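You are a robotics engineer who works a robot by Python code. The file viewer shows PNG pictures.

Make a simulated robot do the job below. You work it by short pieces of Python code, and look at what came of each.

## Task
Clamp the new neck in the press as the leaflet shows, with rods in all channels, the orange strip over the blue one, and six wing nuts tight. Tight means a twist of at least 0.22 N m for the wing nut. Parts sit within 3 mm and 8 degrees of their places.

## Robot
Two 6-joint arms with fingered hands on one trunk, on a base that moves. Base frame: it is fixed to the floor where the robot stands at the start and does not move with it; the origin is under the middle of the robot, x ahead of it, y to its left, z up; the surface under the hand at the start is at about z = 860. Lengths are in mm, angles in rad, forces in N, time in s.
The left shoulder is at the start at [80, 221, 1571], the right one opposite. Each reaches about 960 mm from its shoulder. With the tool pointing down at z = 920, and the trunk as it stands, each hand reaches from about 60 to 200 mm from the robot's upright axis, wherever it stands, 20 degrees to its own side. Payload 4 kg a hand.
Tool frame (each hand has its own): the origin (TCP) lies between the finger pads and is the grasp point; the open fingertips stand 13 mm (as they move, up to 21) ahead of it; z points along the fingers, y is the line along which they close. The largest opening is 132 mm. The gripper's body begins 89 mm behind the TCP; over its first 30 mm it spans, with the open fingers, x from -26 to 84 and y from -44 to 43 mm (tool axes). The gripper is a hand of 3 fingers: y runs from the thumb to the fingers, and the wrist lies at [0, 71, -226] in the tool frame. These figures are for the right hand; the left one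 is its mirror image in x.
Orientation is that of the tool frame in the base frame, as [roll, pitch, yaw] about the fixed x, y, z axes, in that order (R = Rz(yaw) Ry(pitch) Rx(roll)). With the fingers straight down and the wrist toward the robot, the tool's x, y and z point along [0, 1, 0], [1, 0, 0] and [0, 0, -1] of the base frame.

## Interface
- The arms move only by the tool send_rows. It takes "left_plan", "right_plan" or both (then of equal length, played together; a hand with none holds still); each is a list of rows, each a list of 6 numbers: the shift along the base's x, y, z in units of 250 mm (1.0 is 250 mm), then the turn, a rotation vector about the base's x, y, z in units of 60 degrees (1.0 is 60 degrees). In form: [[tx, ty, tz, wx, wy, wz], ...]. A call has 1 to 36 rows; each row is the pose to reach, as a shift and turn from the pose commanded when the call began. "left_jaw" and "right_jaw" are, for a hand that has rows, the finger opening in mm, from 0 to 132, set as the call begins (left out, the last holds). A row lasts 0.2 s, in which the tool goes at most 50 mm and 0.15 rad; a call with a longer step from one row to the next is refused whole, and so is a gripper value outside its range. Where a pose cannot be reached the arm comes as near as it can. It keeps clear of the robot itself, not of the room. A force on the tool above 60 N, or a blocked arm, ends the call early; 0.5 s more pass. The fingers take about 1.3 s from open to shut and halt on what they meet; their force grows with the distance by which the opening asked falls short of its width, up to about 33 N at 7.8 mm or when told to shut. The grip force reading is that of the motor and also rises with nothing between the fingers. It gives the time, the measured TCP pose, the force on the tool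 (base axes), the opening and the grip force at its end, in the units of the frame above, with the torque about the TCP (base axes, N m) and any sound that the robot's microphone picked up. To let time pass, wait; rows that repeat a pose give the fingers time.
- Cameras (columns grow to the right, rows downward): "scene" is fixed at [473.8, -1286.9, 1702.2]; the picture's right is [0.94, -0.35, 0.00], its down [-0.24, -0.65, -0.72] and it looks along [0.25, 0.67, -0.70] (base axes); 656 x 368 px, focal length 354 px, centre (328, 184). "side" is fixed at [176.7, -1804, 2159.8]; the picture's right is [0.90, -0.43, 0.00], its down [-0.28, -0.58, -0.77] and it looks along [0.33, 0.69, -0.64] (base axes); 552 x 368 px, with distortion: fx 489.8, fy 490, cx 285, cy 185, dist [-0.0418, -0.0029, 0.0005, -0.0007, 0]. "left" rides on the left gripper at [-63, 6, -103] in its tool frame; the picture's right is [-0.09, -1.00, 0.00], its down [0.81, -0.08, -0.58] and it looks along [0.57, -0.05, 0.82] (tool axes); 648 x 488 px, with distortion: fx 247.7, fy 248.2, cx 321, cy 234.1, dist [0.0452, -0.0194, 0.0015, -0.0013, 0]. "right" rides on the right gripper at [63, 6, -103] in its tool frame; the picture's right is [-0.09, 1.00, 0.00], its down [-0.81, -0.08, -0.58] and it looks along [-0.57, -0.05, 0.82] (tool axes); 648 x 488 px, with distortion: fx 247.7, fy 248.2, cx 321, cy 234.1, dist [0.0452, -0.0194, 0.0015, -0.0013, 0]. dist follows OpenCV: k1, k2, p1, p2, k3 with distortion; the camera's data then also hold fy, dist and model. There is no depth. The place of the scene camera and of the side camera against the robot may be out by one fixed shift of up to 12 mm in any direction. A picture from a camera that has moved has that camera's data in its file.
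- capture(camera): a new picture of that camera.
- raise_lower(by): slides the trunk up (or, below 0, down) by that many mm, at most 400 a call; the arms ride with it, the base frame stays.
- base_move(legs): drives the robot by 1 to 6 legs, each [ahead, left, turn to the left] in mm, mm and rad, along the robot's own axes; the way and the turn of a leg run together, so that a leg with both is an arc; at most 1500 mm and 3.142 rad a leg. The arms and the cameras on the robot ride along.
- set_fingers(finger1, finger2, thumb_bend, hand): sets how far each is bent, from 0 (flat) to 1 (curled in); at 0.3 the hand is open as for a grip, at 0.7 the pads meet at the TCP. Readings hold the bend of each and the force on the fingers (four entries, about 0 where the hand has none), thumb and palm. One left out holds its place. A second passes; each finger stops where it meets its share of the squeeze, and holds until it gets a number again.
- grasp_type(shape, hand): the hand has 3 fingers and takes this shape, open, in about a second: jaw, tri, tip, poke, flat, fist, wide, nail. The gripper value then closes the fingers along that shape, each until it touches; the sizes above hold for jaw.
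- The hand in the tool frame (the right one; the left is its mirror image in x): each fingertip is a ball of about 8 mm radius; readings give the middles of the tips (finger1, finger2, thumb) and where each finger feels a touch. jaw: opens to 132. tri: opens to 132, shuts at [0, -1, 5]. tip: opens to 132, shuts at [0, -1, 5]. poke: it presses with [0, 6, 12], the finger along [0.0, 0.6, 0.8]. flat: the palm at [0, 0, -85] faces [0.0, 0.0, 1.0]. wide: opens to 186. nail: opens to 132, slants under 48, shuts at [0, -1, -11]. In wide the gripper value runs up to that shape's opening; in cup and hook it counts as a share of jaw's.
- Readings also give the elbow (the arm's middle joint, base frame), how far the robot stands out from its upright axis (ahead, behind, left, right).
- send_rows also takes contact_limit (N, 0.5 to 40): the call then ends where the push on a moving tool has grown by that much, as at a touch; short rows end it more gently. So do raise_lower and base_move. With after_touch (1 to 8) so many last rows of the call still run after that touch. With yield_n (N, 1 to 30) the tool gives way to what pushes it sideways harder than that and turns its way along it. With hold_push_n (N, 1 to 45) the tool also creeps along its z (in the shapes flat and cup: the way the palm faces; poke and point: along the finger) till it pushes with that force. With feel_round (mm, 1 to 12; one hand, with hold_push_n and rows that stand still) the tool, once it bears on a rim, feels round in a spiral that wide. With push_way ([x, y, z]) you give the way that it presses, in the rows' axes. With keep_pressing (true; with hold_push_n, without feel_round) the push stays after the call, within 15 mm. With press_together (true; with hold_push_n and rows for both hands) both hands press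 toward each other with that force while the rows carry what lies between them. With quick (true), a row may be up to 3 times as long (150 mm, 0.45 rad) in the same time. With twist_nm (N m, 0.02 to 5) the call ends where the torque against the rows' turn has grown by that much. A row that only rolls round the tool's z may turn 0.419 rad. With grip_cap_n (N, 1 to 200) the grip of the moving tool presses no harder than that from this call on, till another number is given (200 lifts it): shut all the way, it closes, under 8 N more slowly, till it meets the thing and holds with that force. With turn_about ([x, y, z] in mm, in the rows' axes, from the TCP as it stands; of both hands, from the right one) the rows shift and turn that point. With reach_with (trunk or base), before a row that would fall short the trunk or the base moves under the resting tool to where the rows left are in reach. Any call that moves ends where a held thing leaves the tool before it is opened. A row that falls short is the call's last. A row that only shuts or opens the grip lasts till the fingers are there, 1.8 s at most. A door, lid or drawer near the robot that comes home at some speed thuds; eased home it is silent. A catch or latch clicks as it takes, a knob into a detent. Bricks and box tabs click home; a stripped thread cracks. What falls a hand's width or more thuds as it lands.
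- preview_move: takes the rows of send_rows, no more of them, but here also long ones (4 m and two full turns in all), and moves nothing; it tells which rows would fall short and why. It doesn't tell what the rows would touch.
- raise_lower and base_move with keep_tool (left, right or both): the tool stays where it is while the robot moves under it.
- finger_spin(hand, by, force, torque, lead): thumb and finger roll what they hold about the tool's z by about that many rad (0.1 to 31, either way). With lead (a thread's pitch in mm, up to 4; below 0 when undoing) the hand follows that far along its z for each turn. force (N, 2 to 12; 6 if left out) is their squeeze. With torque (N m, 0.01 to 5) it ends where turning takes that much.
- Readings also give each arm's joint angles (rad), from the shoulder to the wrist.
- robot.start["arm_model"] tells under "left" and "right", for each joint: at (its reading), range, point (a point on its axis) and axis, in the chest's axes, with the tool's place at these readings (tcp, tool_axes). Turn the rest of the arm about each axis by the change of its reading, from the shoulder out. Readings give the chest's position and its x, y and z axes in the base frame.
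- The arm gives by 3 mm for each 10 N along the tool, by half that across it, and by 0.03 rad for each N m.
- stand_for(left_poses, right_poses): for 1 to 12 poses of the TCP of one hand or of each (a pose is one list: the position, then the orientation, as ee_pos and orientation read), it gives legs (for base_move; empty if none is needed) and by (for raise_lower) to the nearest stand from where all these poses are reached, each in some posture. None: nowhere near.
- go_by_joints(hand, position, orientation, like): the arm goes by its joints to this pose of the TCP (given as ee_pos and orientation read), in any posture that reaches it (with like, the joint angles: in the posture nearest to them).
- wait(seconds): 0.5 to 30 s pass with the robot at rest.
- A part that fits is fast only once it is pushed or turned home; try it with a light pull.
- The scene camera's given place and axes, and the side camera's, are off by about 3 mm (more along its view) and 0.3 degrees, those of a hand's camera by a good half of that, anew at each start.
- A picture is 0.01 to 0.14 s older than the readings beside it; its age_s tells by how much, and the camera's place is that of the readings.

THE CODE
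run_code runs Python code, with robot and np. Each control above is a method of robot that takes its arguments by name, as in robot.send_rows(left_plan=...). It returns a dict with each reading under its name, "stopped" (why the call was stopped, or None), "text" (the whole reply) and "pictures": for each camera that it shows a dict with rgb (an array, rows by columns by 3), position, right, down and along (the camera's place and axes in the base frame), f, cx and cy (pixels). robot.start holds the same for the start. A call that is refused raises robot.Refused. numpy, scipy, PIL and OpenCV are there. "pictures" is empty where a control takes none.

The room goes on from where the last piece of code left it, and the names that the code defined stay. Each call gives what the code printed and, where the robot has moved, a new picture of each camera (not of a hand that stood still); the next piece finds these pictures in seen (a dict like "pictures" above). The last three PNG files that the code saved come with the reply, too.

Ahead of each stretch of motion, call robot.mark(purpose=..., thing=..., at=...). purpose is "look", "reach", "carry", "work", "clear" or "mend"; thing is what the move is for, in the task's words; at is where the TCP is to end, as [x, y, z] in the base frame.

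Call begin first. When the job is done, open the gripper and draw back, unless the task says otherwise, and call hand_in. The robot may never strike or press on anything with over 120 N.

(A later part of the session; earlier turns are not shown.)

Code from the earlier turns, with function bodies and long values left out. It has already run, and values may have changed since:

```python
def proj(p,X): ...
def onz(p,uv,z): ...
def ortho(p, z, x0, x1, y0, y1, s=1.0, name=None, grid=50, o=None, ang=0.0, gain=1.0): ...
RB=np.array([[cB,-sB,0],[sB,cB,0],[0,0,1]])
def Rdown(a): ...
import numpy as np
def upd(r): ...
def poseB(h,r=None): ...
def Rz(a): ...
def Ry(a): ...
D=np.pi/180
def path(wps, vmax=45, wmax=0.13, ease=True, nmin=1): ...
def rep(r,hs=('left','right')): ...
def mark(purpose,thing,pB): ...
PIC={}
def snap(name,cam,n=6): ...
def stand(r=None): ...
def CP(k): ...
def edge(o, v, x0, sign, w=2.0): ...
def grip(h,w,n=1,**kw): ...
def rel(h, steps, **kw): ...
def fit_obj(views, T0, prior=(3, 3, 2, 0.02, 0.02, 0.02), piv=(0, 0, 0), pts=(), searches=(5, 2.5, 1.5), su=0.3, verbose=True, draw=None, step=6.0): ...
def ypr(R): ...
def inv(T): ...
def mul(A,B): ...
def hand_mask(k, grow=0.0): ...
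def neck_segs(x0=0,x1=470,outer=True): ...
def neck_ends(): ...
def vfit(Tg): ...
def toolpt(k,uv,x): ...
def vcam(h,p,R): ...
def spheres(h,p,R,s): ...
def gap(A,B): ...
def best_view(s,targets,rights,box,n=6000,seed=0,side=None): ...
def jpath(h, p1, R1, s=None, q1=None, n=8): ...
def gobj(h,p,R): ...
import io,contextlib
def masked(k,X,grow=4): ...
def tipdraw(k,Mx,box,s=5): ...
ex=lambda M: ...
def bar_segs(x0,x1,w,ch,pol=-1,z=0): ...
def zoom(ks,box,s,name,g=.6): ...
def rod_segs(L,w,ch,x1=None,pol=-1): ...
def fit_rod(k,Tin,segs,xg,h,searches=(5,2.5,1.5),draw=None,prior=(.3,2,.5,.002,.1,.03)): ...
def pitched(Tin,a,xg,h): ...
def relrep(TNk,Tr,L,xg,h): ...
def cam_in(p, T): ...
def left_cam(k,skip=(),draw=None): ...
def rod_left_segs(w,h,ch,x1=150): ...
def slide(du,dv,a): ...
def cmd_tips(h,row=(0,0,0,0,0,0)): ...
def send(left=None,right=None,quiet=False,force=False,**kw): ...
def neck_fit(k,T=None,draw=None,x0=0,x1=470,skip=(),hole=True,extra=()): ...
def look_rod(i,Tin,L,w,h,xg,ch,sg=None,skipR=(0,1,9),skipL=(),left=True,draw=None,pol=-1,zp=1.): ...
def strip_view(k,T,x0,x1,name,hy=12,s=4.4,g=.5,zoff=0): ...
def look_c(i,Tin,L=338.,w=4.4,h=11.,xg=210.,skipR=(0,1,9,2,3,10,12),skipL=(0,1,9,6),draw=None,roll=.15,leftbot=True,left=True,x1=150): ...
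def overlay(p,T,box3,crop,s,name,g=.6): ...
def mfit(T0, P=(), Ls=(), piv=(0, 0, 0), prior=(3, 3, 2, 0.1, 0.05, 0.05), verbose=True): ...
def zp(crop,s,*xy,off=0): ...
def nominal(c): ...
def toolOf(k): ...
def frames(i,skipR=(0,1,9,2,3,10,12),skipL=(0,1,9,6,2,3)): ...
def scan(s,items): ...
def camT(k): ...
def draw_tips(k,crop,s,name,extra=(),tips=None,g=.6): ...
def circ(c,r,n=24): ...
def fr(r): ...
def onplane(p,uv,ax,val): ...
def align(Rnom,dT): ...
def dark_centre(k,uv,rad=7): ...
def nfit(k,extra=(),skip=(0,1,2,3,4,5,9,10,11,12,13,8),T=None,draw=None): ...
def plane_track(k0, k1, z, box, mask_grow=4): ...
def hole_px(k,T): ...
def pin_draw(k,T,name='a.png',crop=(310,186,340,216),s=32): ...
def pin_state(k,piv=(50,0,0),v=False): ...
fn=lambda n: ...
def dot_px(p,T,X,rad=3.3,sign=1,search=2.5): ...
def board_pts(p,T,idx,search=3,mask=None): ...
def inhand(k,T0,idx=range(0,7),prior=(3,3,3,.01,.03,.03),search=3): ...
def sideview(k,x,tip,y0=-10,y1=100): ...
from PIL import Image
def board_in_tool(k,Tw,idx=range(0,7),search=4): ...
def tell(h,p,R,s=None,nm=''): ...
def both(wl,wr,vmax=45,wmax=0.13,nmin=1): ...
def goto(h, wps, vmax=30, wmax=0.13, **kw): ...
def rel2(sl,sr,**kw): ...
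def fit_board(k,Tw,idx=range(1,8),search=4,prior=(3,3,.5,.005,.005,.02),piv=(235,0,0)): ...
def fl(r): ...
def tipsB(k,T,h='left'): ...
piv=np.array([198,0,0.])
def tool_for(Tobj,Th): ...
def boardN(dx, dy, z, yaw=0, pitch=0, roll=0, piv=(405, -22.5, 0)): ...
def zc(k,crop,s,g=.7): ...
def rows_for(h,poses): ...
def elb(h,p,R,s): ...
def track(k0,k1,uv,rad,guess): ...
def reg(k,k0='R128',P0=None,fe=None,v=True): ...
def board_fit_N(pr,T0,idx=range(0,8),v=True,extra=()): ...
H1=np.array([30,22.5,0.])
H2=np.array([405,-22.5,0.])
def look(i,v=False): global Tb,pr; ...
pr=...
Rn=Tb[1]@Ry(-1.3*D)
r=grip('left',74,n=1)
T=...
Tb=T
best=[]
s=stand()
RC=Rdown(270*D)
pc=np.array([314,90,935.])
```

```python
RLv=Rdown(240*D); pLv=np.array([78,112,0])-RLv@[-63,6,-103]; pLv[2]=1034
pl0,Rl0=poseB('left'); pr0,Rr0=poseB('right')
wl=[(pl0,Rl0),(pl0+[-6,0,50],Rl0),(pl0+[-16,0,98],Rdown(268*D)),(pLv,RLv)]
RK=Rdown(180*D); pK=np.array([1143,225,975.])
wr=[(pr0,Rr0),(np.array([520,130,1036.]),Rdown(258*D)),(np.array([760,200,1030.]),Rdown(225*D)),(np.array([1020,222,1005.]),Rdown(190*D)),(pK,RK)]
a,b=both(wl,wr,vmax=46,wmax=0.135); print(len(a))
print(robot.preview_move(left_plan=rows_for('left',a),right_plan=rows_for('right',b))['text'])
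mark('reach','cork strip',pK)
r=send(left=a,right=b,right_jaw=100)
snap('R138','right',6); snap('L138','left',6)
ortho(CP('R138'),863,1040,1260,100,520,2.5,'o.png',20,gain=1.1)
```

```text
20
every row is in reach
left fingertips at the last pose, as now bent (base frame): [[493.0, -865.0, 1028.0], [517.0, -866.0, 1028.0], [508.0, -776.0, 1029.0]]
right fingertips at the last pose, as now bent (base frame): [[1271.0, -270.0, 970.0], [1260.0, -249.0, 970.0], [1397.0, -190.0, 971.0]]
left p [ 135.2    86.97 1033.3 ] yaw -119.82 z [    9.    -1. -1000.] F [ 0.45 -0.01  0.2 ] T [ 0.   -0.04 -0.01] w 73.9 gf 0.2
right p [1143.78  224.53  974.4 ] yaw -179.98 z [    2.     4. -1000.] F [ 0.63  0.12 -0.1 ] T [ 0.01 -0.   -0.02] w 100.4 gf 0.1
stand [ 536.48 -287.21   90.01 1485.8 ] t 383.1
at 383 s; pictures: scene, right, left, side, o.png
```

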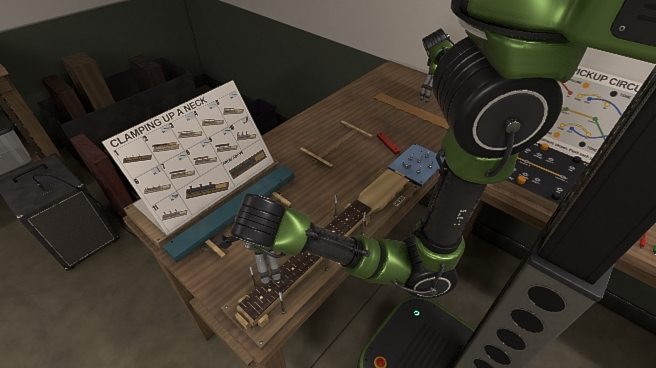

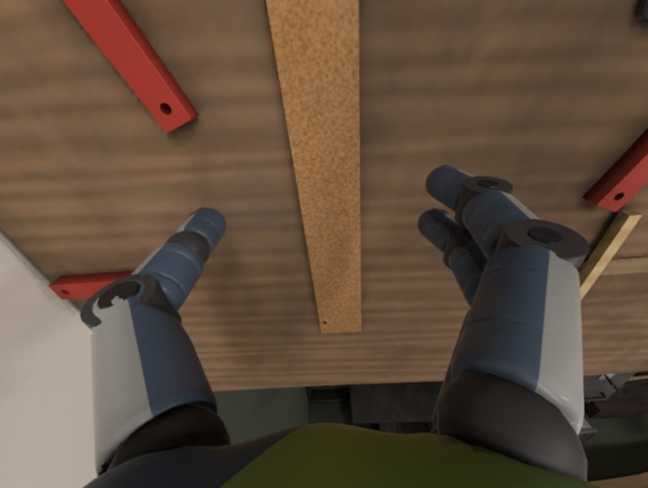

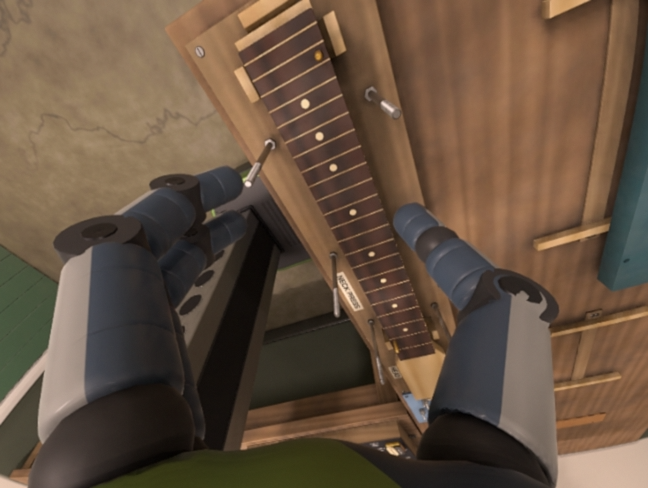

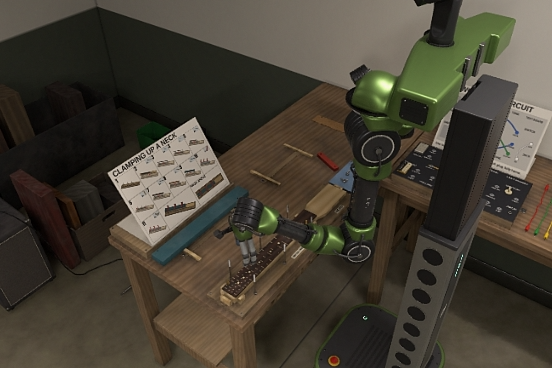

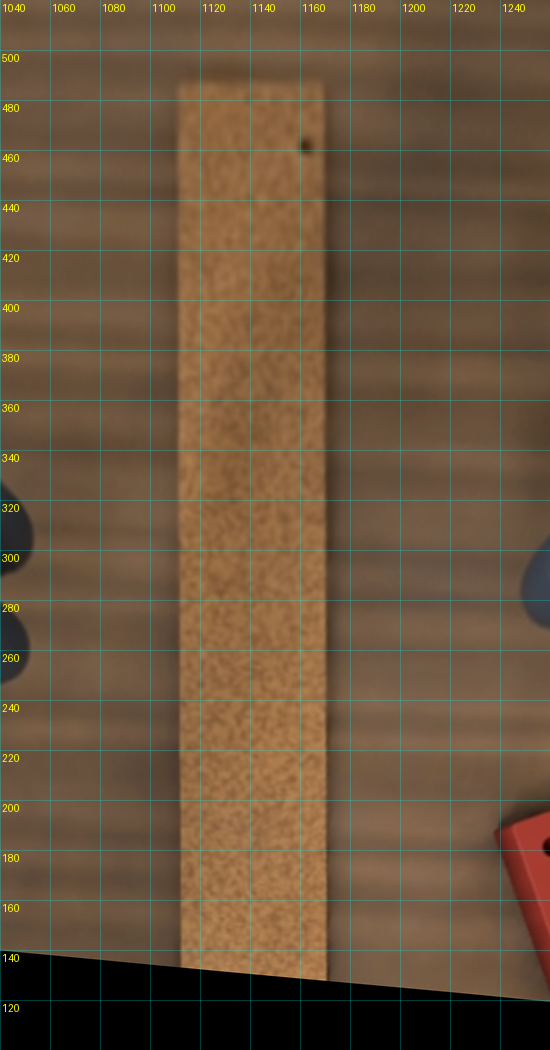

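```python
def cork_segs(x0=8,x1=380,end=True):
    sg=[([x0,29,0],[x1,29,0],[0,1,0],-1),([x0,-29,0],[x1,-29,0],[0,-1,0],-1)]
    if end: sg.append(([5,-27,0],[5,27,0],[-1,0,0],-1))
    return sg
TC=(np.array([1140.3,492,863.]),Rz(-89.83*D))
TC=fit_obj([(CP('R138'),cork_segs(8,350),hand_mask('R138',3))],TC,piv=(266,0,0),prior=(3,3,3,.003,.003,.02),searches=(4,2,1.5)); print(TC[0],ypr(TC[1]))
print(onz(CP('R138'),np.array([330,385.]),860.3))
c=TC[0]+TC[1]@[266,0,0]; RK=Rdown((270+ypr(TC[1])[0])*D)
mark('reach','cork strip',[c[0],c[1],862])
r=goto('right',[(np.array([c[0],c[1],888.]),RK)],vmax=24,right_jaw=53); fr(r)
snap('R139','right',6)
```

```text
seg res px 0:-0.05(51) 1:-0.02(52) 2:0.03(6) | mad 0.08
  dx [ 1.18 -0.1   0.81] drot deg [0.   0.01 0.03]
[1140.07  490.82  863.86] [-89.8    0.01   0.  ]
[1167.88  650.9   860.3 ]
right p [1141.17  225.59  889.5 ] yaw -179.98 z [   -2.    -4. -1000.] F [-0.12  0.41  0.  ] T [-0.01  0.   -0.04] w 54.0 gf 0.0
stand [ 536.52 -287.12   90.01 1485.8 ] t 384.8
384.8 [[11.8, 33.7, -7.4], [-12.2, 34.0, -7.0], [0.1, -34.6, -8.3]] [0.57, 0.57, 0.48] [0.0, 0.0, 0.0, 0.0, 0.1, 0.0] None [-0.12  0.41  0.  ]
at 385 s; pictures: scene, right, side
```

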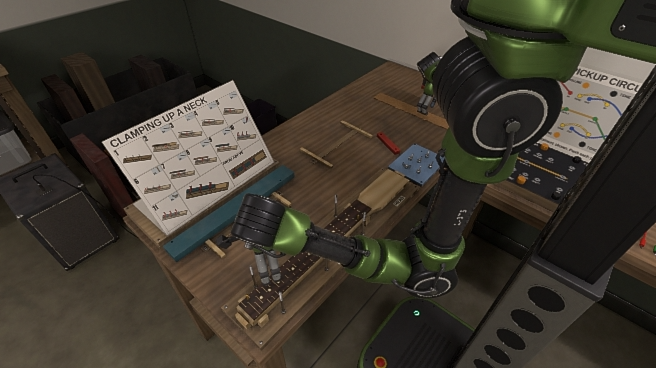

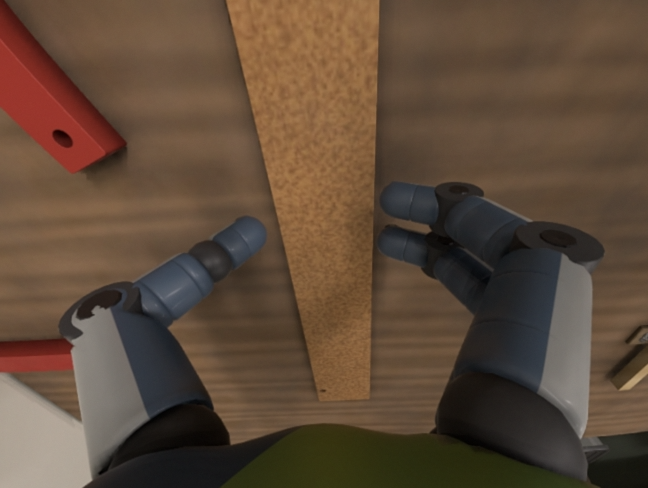

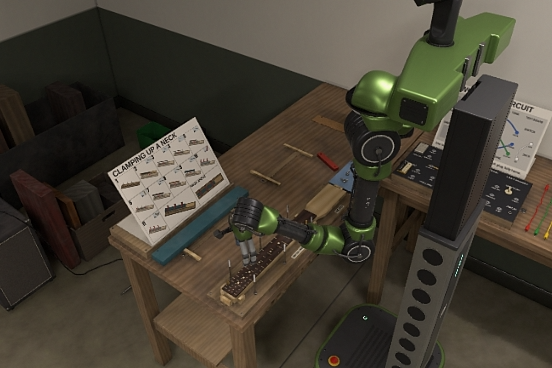

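```python
def cork_fit(k,T,x0=8,x1=310,prior=(3,3,3,.003,.003,.02),v=False):
    with contextlib.redirect_stdout(io.StringIO()) as f:
        T=fit_obj([(CP(k),cork_segs(x0,x1),hand_mask(k,4))],T,piv=(266,0,0),prior=prior,searches=(5,2.5,1.5))
    if v: print(f.getvalue())
    G=mul(inv(T),toolOf(k)); print(k,'tool in cork',G[0],'ypr',ypr(G[1]),'cork',T[0],ypr(T[1])); return T,G
TC,G=cork_fit('R139',TC,v=True)
dy=-G[0][1]; yaw=-np.arctan2(G[1][1,0],G[1][0,0]); print(dy,yaw/D)
d=TC[1]@[0,dy,0]
r=rel('right',[np.r_[d*.5+[0,0,-7],0,0,yaw*.5],np.r_[d+[0,0,-16],0,0,yaw],np.r_[d+[0,0,-20],0,0,yaw]]); fr(r)
snap('R140','right',6); TC,G=cork_fit('R140',TC); tipsB('R140',TC,'right')
```

```text
seg res px 0:-0.02(43) 1:-0.03(33) 2:0.04(7) | mad 0.07
  dx [1.56 0.28 0.41] drot deg [ 0.01 -0.02 -0.12]

R139 tool in cork [264.78   0.93  24.84] ypr [ -0.13  -0.24 179.98] cork [1140.92  489.26  864.17] [-89.92  -0.01   0.01]
-0.9329671247764963 0.13023562725650586
right p [1139.53  226.12  867.9 ] yaw -179.87 z [   -2.    -5. -1000.] F [-0.72 -0.07 -0.7 ] T [-0.02  0.01  0.01] w 53.6 gf 0.1
stand [ 536.52 -287.12   90.01 1485.8 ] t 385.9
385.9 [[12.0, 35.5, -7.1], [-12.2, 34.0, -7.0], [-0.1, -36.2, -8.9]] [0.56, 0.57, 0.48] [0.0, 0.0, 0.0, 0.0, 0.0, 0.0] None [-0.72 -0.07 -0.7 ]
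R140 tool in cork [262.23  -1.12   3.84] ypr [ -0.12  -0.34 180.  ] cork [1141.62  489.26  863.99] [-89.85   0.01   0.01]
tips in obj [array([274.1, -36.6,  11. ]), array([249.9, -35.1,  10.8]), array([262.2,  35.1,  12.7])]
at 386 s; pictures: scene, right, side
```

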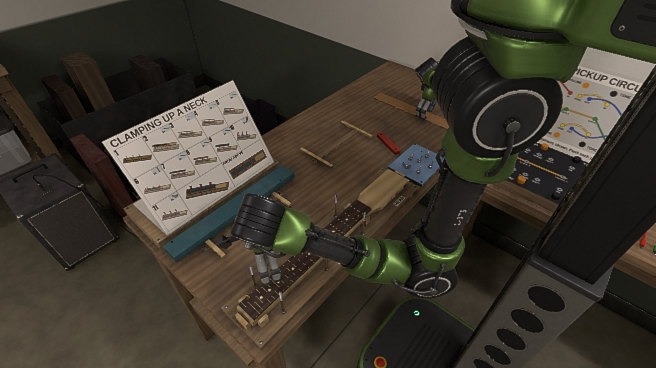

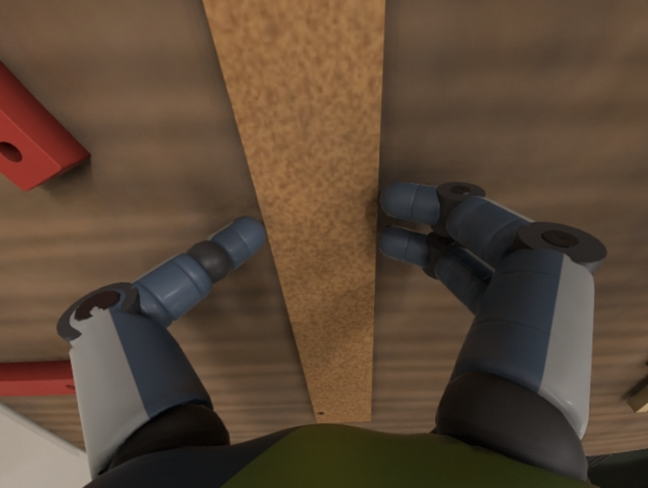

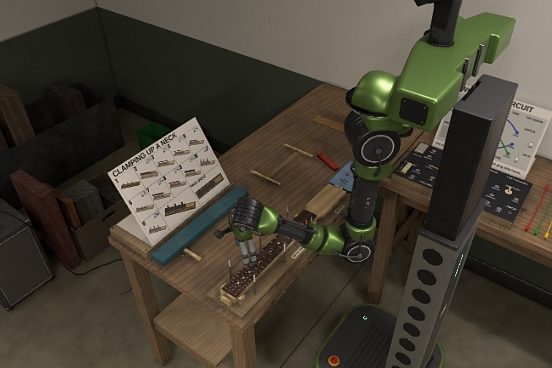

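```python
r=rel('right',[(0.6,-2,-2),(0.8,-3.5,-3.5),(0.8,-3.5,-5),(0.8,-3.5,-6.5),(0.8,-3.5,-8),(0.8,-3.5,-9)],contact_limit=9); fr(r)
snap('R141','right',6); TC,G=cork_fit('R141',TC); tipsB('R141',TC,'right')
Image.fromarray(zc('R141',(190,150,480,300),4,.7)).save('z.png')
```

```text
right p [1141.    222.51  861.9 ] yaw -179.86 z [    1.    -2. -1000.] F [-0.39  0.32  5.3 ] T [-0.02 -0.08  0.  ] w 53.1 gf 0.1
stand [ 535.58 -287.41   90.01 1485.4 ] t 387.5
387.5 [[12.0, 35.5, -7.1], [-12.1, 35.0, -7.5], [0.3, -34.9, -9.0]] [0.56, 0.56, 0.48] [0.6, 1.1, 0.0, 0.0, 3.2, 0.0] [[10.9, 30.0, -1.6], [-11.6, 29.4, -1.8], [-0.7, -37.2, 1.7]] [-0.39  0.32  5.3 ]
R141 tool in cork [266.46   0.8   -2.27] ypr [  -0.1    -0.17 -179.82] cork [1139.6   489.26  863.96] [-89.76   0.06   0.01]
tips in obj [array([278.4, -34.7,   4.7]), array([254.3, -34.2,   5.1]), array([266.8,  35.7,   6.8])]
at 388 s; pictures: scene, right, side, z.png
```

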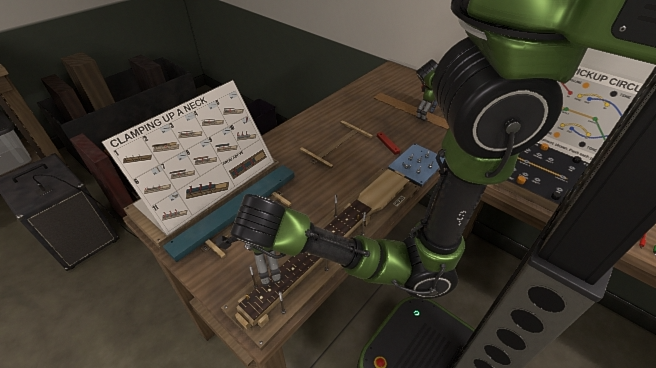

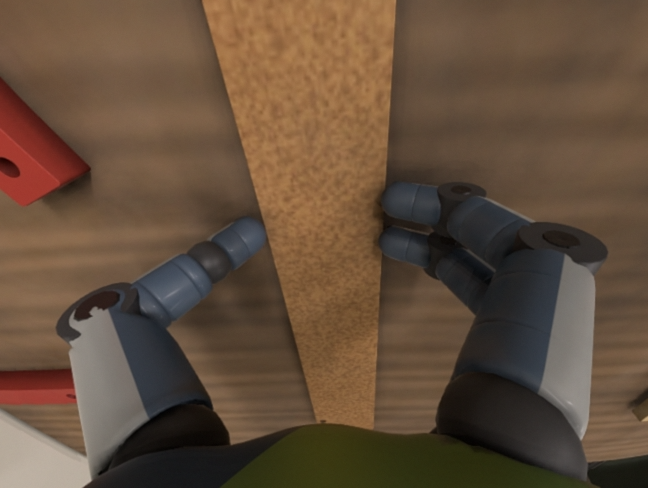

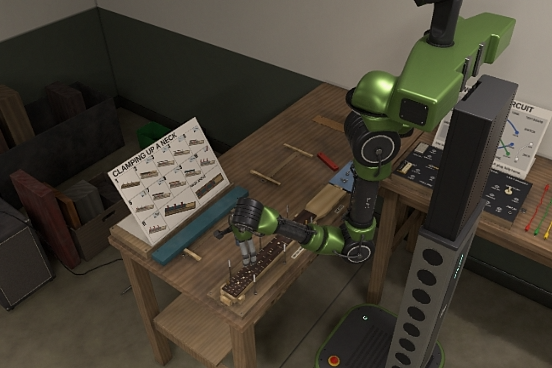

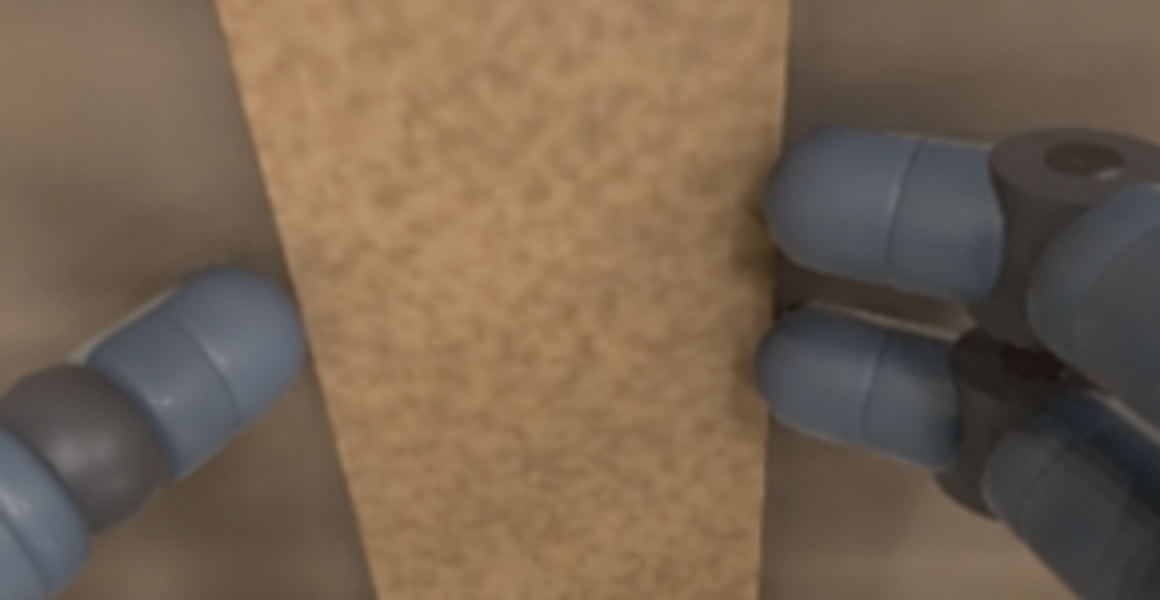

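```python
r=rel('right',[(-0.8,0,-1.5),(-1.0,0,-3.0)]); fr(r)
mark('work','cork strip',[1140,222,858])
r=upd(robot.send_rows(right_plan=[[0,0,-0.5/250,0,0,0],[0,0,-1.0/250,0,0,0],[0,0,-1.0/250,0,0,0],[0,0,-1.0/250,0,0,0],[0,0,-1.0/250,0,0,0]],right_jaw=0,grip_cap_n=10)); rep(r,['right']); fr(r)
snap('R142','right',6); TC2,G=cork_fit('R142',TC,prior=(3,3,3,.03,.01,.02)); tipsB('R142',TC2,'right')
Image.fromarray(zc('R142',(190,150,480,300),4,.7)).save('z.png')
```

```text
right p [1140.64  222.47  861.5 ] yaw 179.96 z [    7.    -3. -1000.] F [ 1.08 -1.37  9.2 ] T [ 0.01 -0.09  0.  ] w 52.3 gf 0.1
stand [ 535.36 -286.96   90.01 1485.1 ] t 388.3
388.3 [[12.2, 33.9, -7.4], [-12.1, 34.9, -7.2], [-0.2, -35.9, -8.3]] [0.57, 0.56, 0.48] [1.3, 2.1, 0.0, 0.1, 5.9, 0.1] [[11.7, 31.3, 1.3], [-11.6, 31.5, 1.2], [0.7, -36.7, 1.7]] [ 1.08 -1.37  9.2 ]
right p [1139.74  222.27  859.6 ] yaw -179.98 z [    7.    -2. -1000.] F [-0.16 -0.94  6.3 ] T [ 0.01 -0.13 -0.01] w 47.4 gf 5.3
stand [ 535.55 -286.6    90.01 1485.  ] t 389.6
389.6 [[12.1, 31.5, -9.5], [-12.6, 32.4, -9.8], [0.1, -30.9, -12.1]] [0.59, 0.59, 0.48] [2.1, 2.0, 0.0, 0.0, 7.5, 0.1] [[10.5, 26.8, -4.5], [-12.5, 27.0, -4.7], [0.8, -31.1, -3.7]] [-0.16 -0.94  6.3 ]
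R142 tool in cork [267.85  -2.03  -4.84] ypr [  -0.15   -0.21 -179.81] cork [1142.04  489.26  864.32] [-89.79   0.     0.13]
tips in obj [array([279.8, -33.6,   4.6]), array([255.1, -34.4,   4.8]), array([268. ,  28.8,   7.4])]
at 390 s; pictures: scene, right, side, z.png
```

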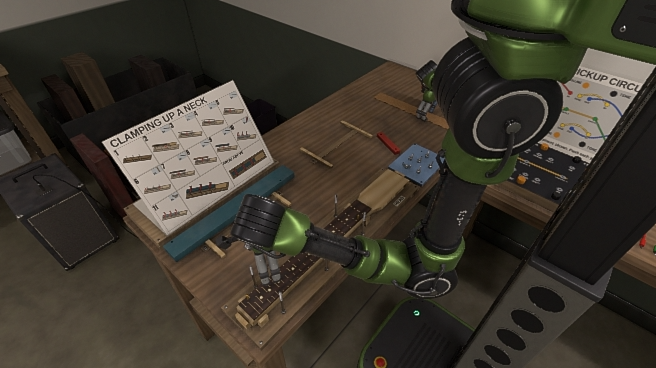

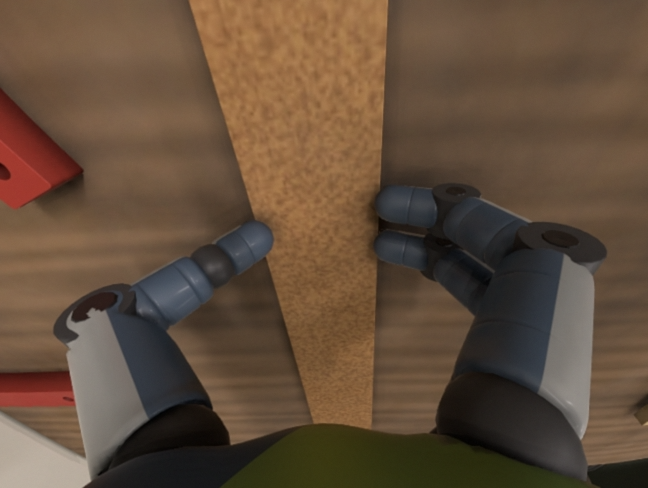

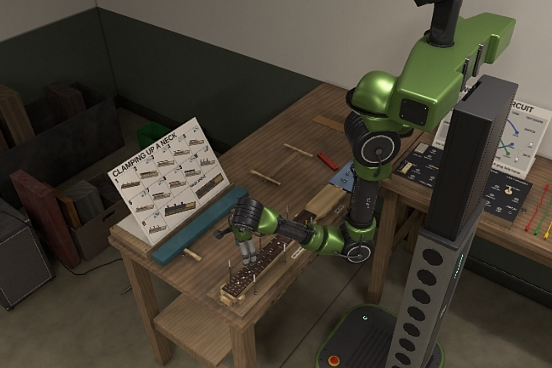

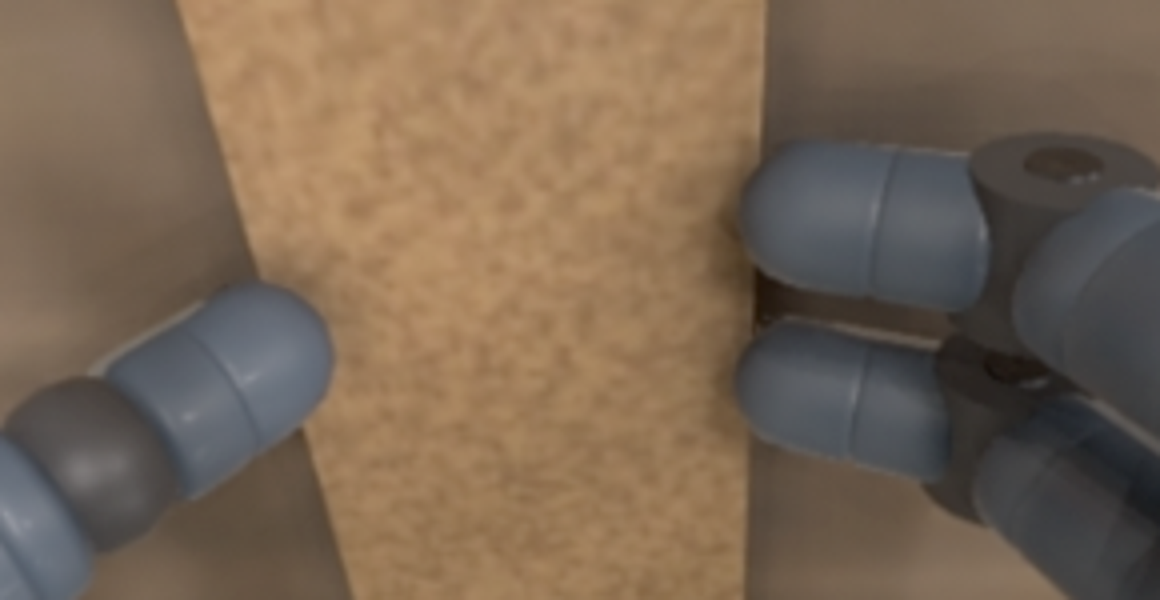

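```python
r=upd(robot.send_rows(right_plan=[[0,0,-1.5/250,0,0,0],[0,0,-3/250,0,0,0],[0,0,-3/250,0,0,0]])); rep(r,['right']); fr(r)
r=upd(robot.send_rows(right_plan=[[0,0,0,0,0,0]]*4,right_jaw=0,grip_cap_n=20)); rep(r,['right']); fr(r)
snap('R143','right',6); TC2,G=cork_fit('R143',TC2,prior=(3,3,3,.03,.01,.02)); tipsB('R143',TC2,'right')
Image.fromarray(zc('R143',(190,150,480,300),4,.7)).save('z.png')
```

```text
right p [1139.96  222.26  859.1 ] yaw -179.98 z [    7.     0. -1000.] F [-0.74 -0.74 10.8 ] T [ 0.02 -0.07 -0.03] w 46.6 gf 5.3
stand [ 534.96 -287.08   90.01 1485.1 ] t 390.3
390.3 [[11.9, 31.0, -10.6], [-12.2, 30.7, -10.8], [0.6, -31.3, -12.8]] [0.6, 0.6, 0.48] [3.5, 3.5, 0.0, 0.1, 9.2, 0.0] [[11.4, 27.0, -5.3], [-12.4, 27.2, -5.5], [1.2, -30.8, -3.8]] [-0.74 -0.74 10.8 ]
right p [1140.85  222.02  857.5 ] yaw -179.98 z [    7.     0. -1000.] F [ 0.49 -0.15 10.7 ] T [ 0.04 -0.07  0.  ] w 46.7 gf 5.2
stand [ 535.09 -287.04   90.01 1485.1 ] t 391.2
391.2 [[11.9, 31.0, -10.6], [-12.2, 30.7, -10.8], [0.6, -31.3, -12.8]] [0.6, 0.6, 0.48] [3.4, 3.4, 0.0, 0.1, 8.9, 0.0] [[11.5, 27.3, -5.1], [-12.5, 26.9, -5.3], [1.0, -30.5, -4.2]] [ 0.49 -0.15 10.7 ]
R143 tool in cork [266.92  -1.71  -5.44] ypr [  -0.16   -0.1  -179.87] cork [1141.63  489.26  865.53] [-89.81   0.08   0.15]
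tips in obj [array([278.7, -32.8,   5.1]), array([254.6, -32.4,   5.3]), array([267.6,  29.6,   7.4])]
at 391 s; pictures: scene, side, z.png
```

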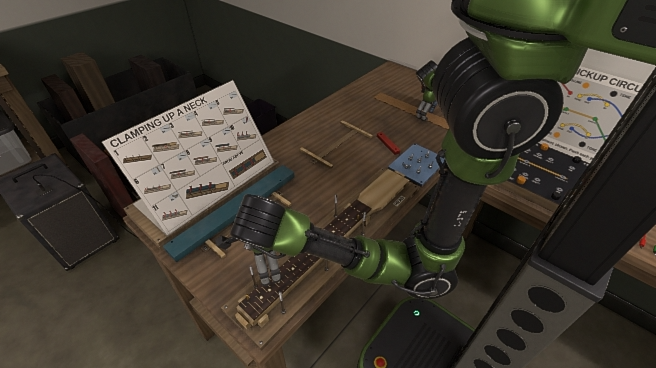

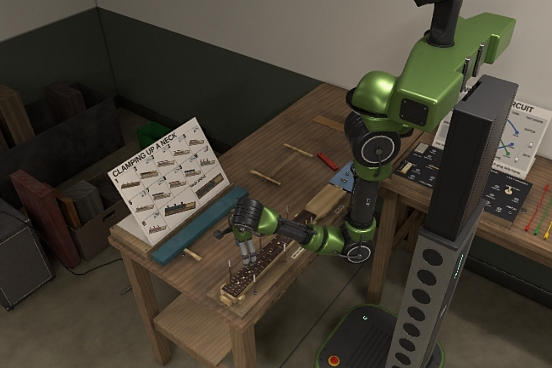

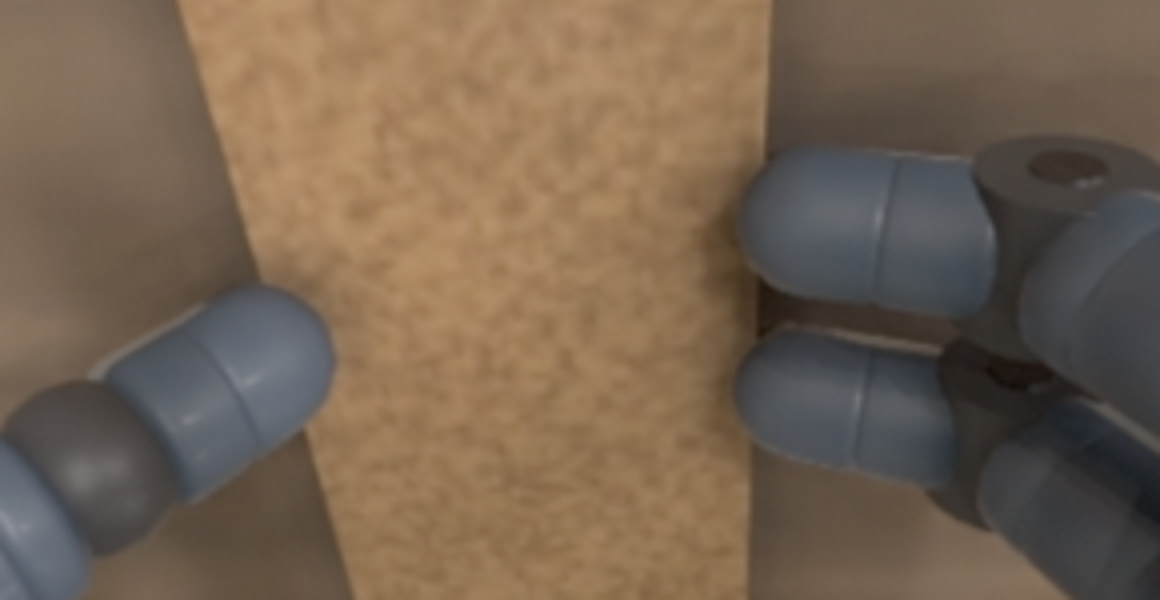

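```python
mark('carry','cork strip',[1141,222,875])
r=rel('right',[(0,0,8),(0,0,16),(0,0,18)]); fr(r)
snap('R144','right',6)
Image.fromarray(zc('R144',(190,150,480,300),4,.7)).save('z.png')
```

```text
right p [1139.81  221.78  870.2 ] yaw 179.85 z [    1.    -5. -1000.] F [-1.09 -0.55 -0.6 ] T [-0.04 -0.01 -0.04] w 47.1 gf 11.7
stand [ 536.29 -287.34   90.01 1486.  ] t 392.4
392.4 [[11.8, 31.2, -9.7], [-12.7, 31.2, -9.9], [0.6, -31.3, -12.8]] [0.59, 0.59, 0.48] [4.2, 4.0, 0.1, 0.0, 8.3, 0.0] [[11.1, 28.0, -1.7], [-12.4, 28.9, -2.0], [0.8, -30.2, -3.4]] [-1.09 -0.55 -0.6 ]
at 392 s; pictures: scene, right, side, z.png
```

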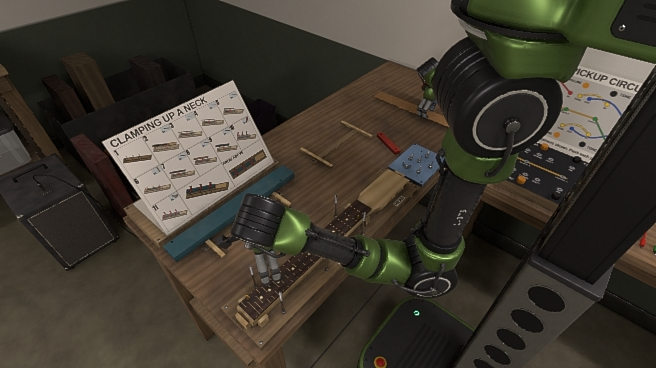

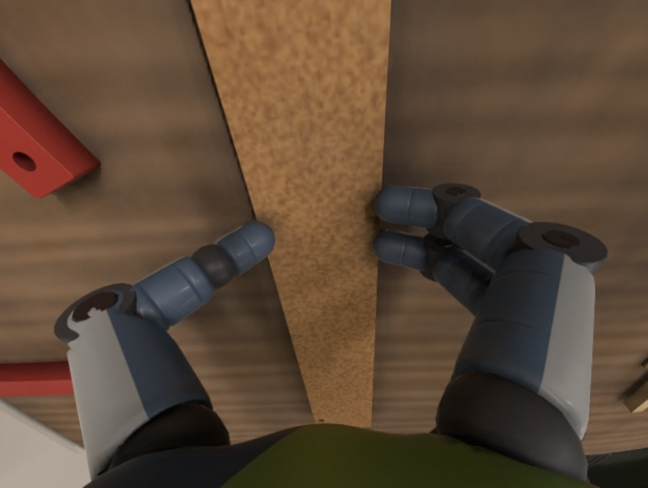

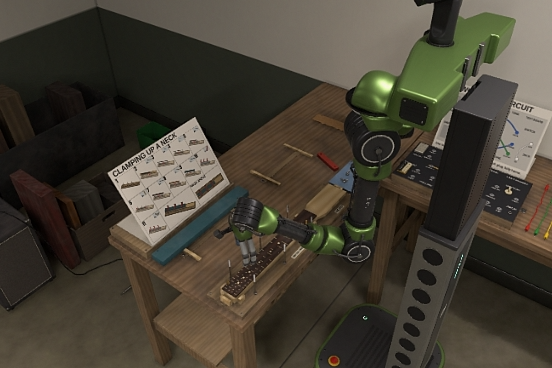

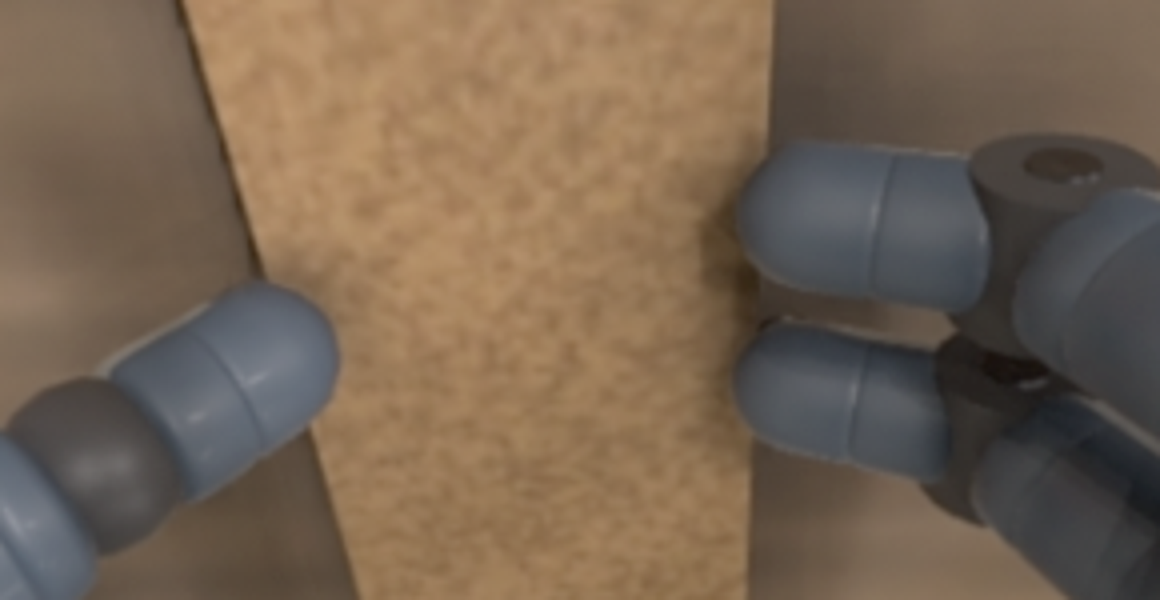

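```python
def cork_in_hand(k,T,x1=310,v=False):
    with contextlib.redirect_stdout(io.StringIO()) as f:
        T=fit_obj([(camT(k),cork_segs(8,x1,end=False),hand_mask(k,4))],T,piv=(266,0,0),prior=(.01,3,3,.01,.05,.03),searches=(6,2.5,1.5),step=3.)
    if v: print(f.getvalue())
    print(k,'cork(266) in tool',T[0]+T[1]@[266,0,0],ypr(T[1])); return T
TK=mul(inv(toolOf('R143')),TC2)
for k in ('R142','R143','R144'): TK=cork_in_hand(k,TK)
r=rel('right',[(0,0,3),(0,0,8),(0,0,12),(0,0,12),(0,0,12),(0,0,12),(0,0,12)],grip_cap_n=12); fr(r)
snap('R145','right',6); TK=cork_in_hand('R145',TK,v=True)
Image.fromarray(zc('R145',(270,380,410,450),8,.7)).save('z.png')
```

```text
R142 cork(266) in tool [-0.91 -2.04 -4.83] [ -0.15  -0.2  179.86]
R143 cork(266) in tool [-0.91 -1.72 -5.44] [ -0.15  -0.11 179.87]
R144 cork(266) in tool [-0.91 -1.39 -4.5 ] [ -0.1    0.56 179.86]
right p [1139.12  222.6   880.6 ] yaw 179.85 z [    1.    -5. -1000.] F [-0.01 -0.45 -0.8 ] T [-0.01  0.02 -0.03] w 47.1 gf 12.4
stand [ 536.11 -287.47   90.01 1486.  ] t 394.0
  meanF [ 0.07 -0.06 -0.37]
394.0 [[11.8, 31.2, -9.7], [-12.7, 31.2, -9.9], [0.6, -31.3, -12.8]] [0.59, 0.59, 0.48] [6.3, 5.8, 0.0, 0.0, 12.0, 0.0] [[11.0, 27.2, -1.5], [-11.7, 27.6, -2.3], [1.4, -30.1, -3.8]] [-0.01 -0.45 -0.8 ]
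  seg res px 0:-0.01(75) 1:-0.01(64) | mad 0.06
  dx [-0.   -0.03  0.11] drot deg [ 0.   -0.04  0.01]

R145 cork(266) in tool [-0.91 -1.36 -4.62] [ -0.11   0.6  179.86]
at 394 s; pictures: scene, right, side, z.png
```

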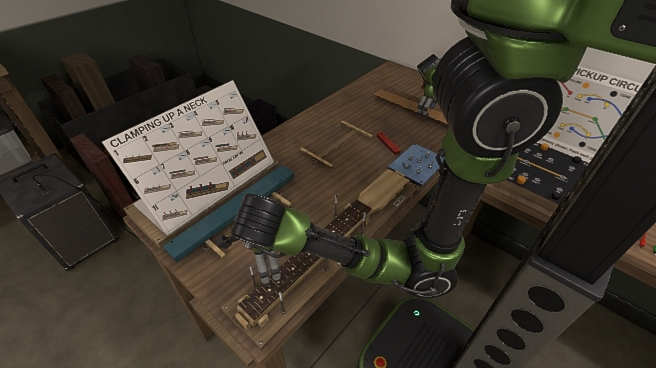

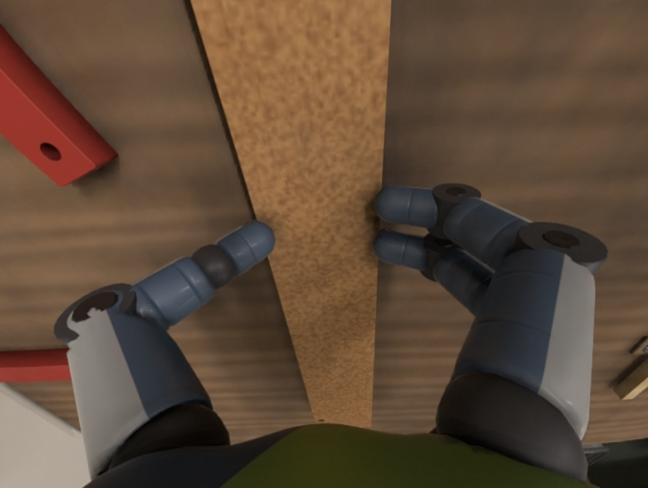

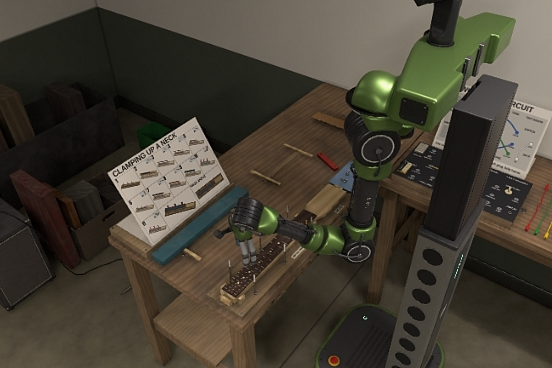

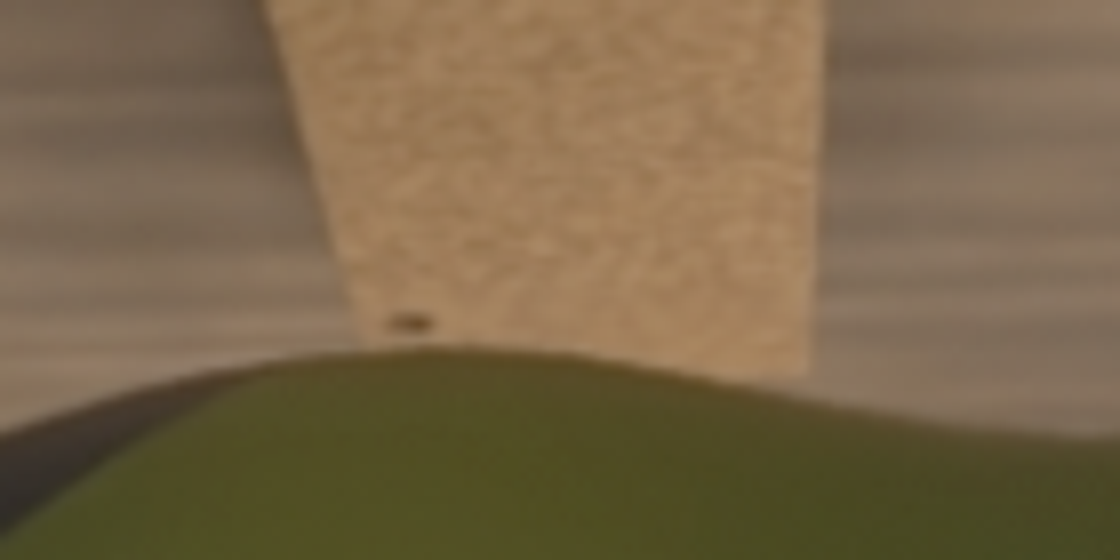

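```python
G1=tool_for(boardN(0,0,86,pitch=0),TK); print(G1[0],ypr(G1[1]))
p0,R0=poseB('right')
wps=[(p0+[-10,0,45],R0@Rz(-2*D)),(np.array([1040,205,980.]),Rdown(198*D)),(np.array([800,150,996.]),Rdown(236*D)),(np.array([560,100,996.]),Rdown(266*D)),(G1[0]+[60,0,1],G1[1]),G1]
ps=path([poseB('right')]+wps,36,0.07); print(len(ps))
print(robot.preview_move(right_plan=rows_for('right',ps[2::3]+[ps[-1]]))['text'])
s=stand(); print(min(gap(spheres('left',*poseB('left'),s),spheres('right',p,R,s)) for p,R in ps[-8:]))
mark('carry','cork strip',G1[0]-[0,0,75])
snap('L145','left',6)
r=send(right=ps); fr(r)
snap('R146','right',6); snap('L146','left',6); TK=cork_in_hand('R146',TK)
```

```text
[314.46  88.63 992.37] [  -0.05    0.6  -179.86]
31
every row is in reach
right fingertips at the last pose, as now bent (base frame): [[690.0, -758.0, 1004.0], [669.0, -769.0, 1005.0], [650.0, -709.0, 1007.0]]
49.90300081922146
right p [315.12  88.05 994.7 ] yaw -89.51 z [  -12.     1. -1000.] F [ 1.08  1.81 -0.4 ] T [0.02 0.02 0.  ] w 45.8 gf 12.4
stand [ 533.51 -287.89   90.01 1486.2 ] t 401.5
401.5 [[11.8, 31.2, -9.7], [-12.7, 31.2, -9.9], [0.6, -31.3, -12.8]] [0.6, 0.6, 0.48] [5.6, 4.9, 0.0, 0.0, 10.1, 0.0] [[11.6, 26.8, -1.6], [-11.9, 26.8, -2.0], [1.5, -32.0, -1.9]] [ 1.08  1.81 -0.4 ]
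R146 cork(266) in tool [-0.93 -2.02 -5.91] [ -0.17   0.66 179.87]
at 402 s; pictures: scene, right, side
```

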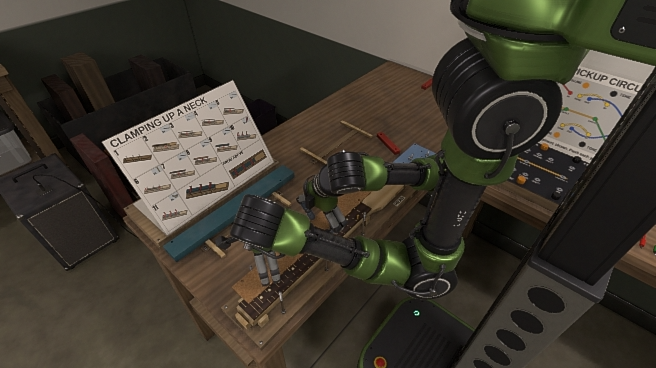

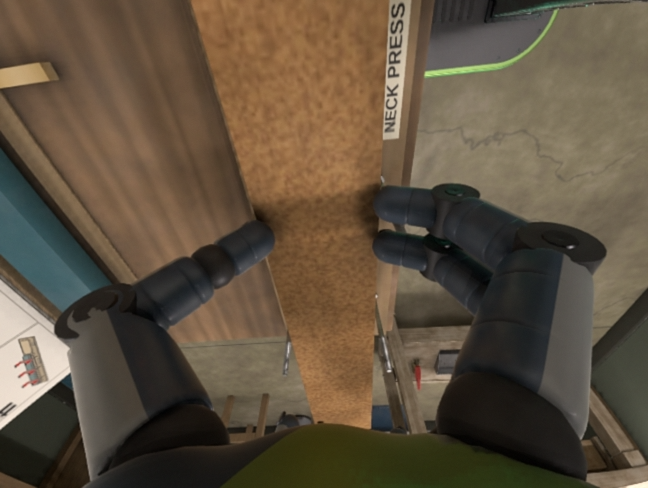

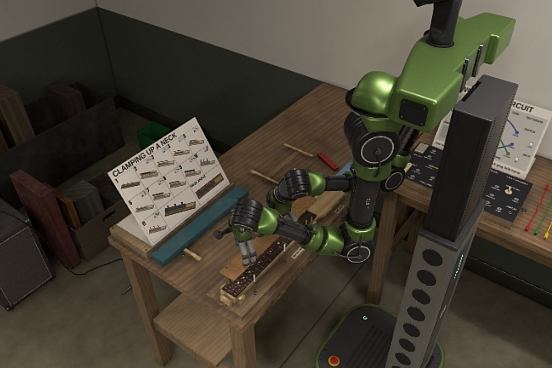

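```python
Image.fromarray(np.concatenate([zc('L145',(200,0,470,420),2.4,.8),zc('L146',(200,0,470,420),2.4,.8)],1)).save('z.png')
Image.fromarray(np.concatenate([zc('L145',(300,38,340,78),14,.7),zc('L145',(378,325,418,365),14,.7)],1)).save('y.png')
```

```text
at 402 s; pictures: z.png, y.png
```

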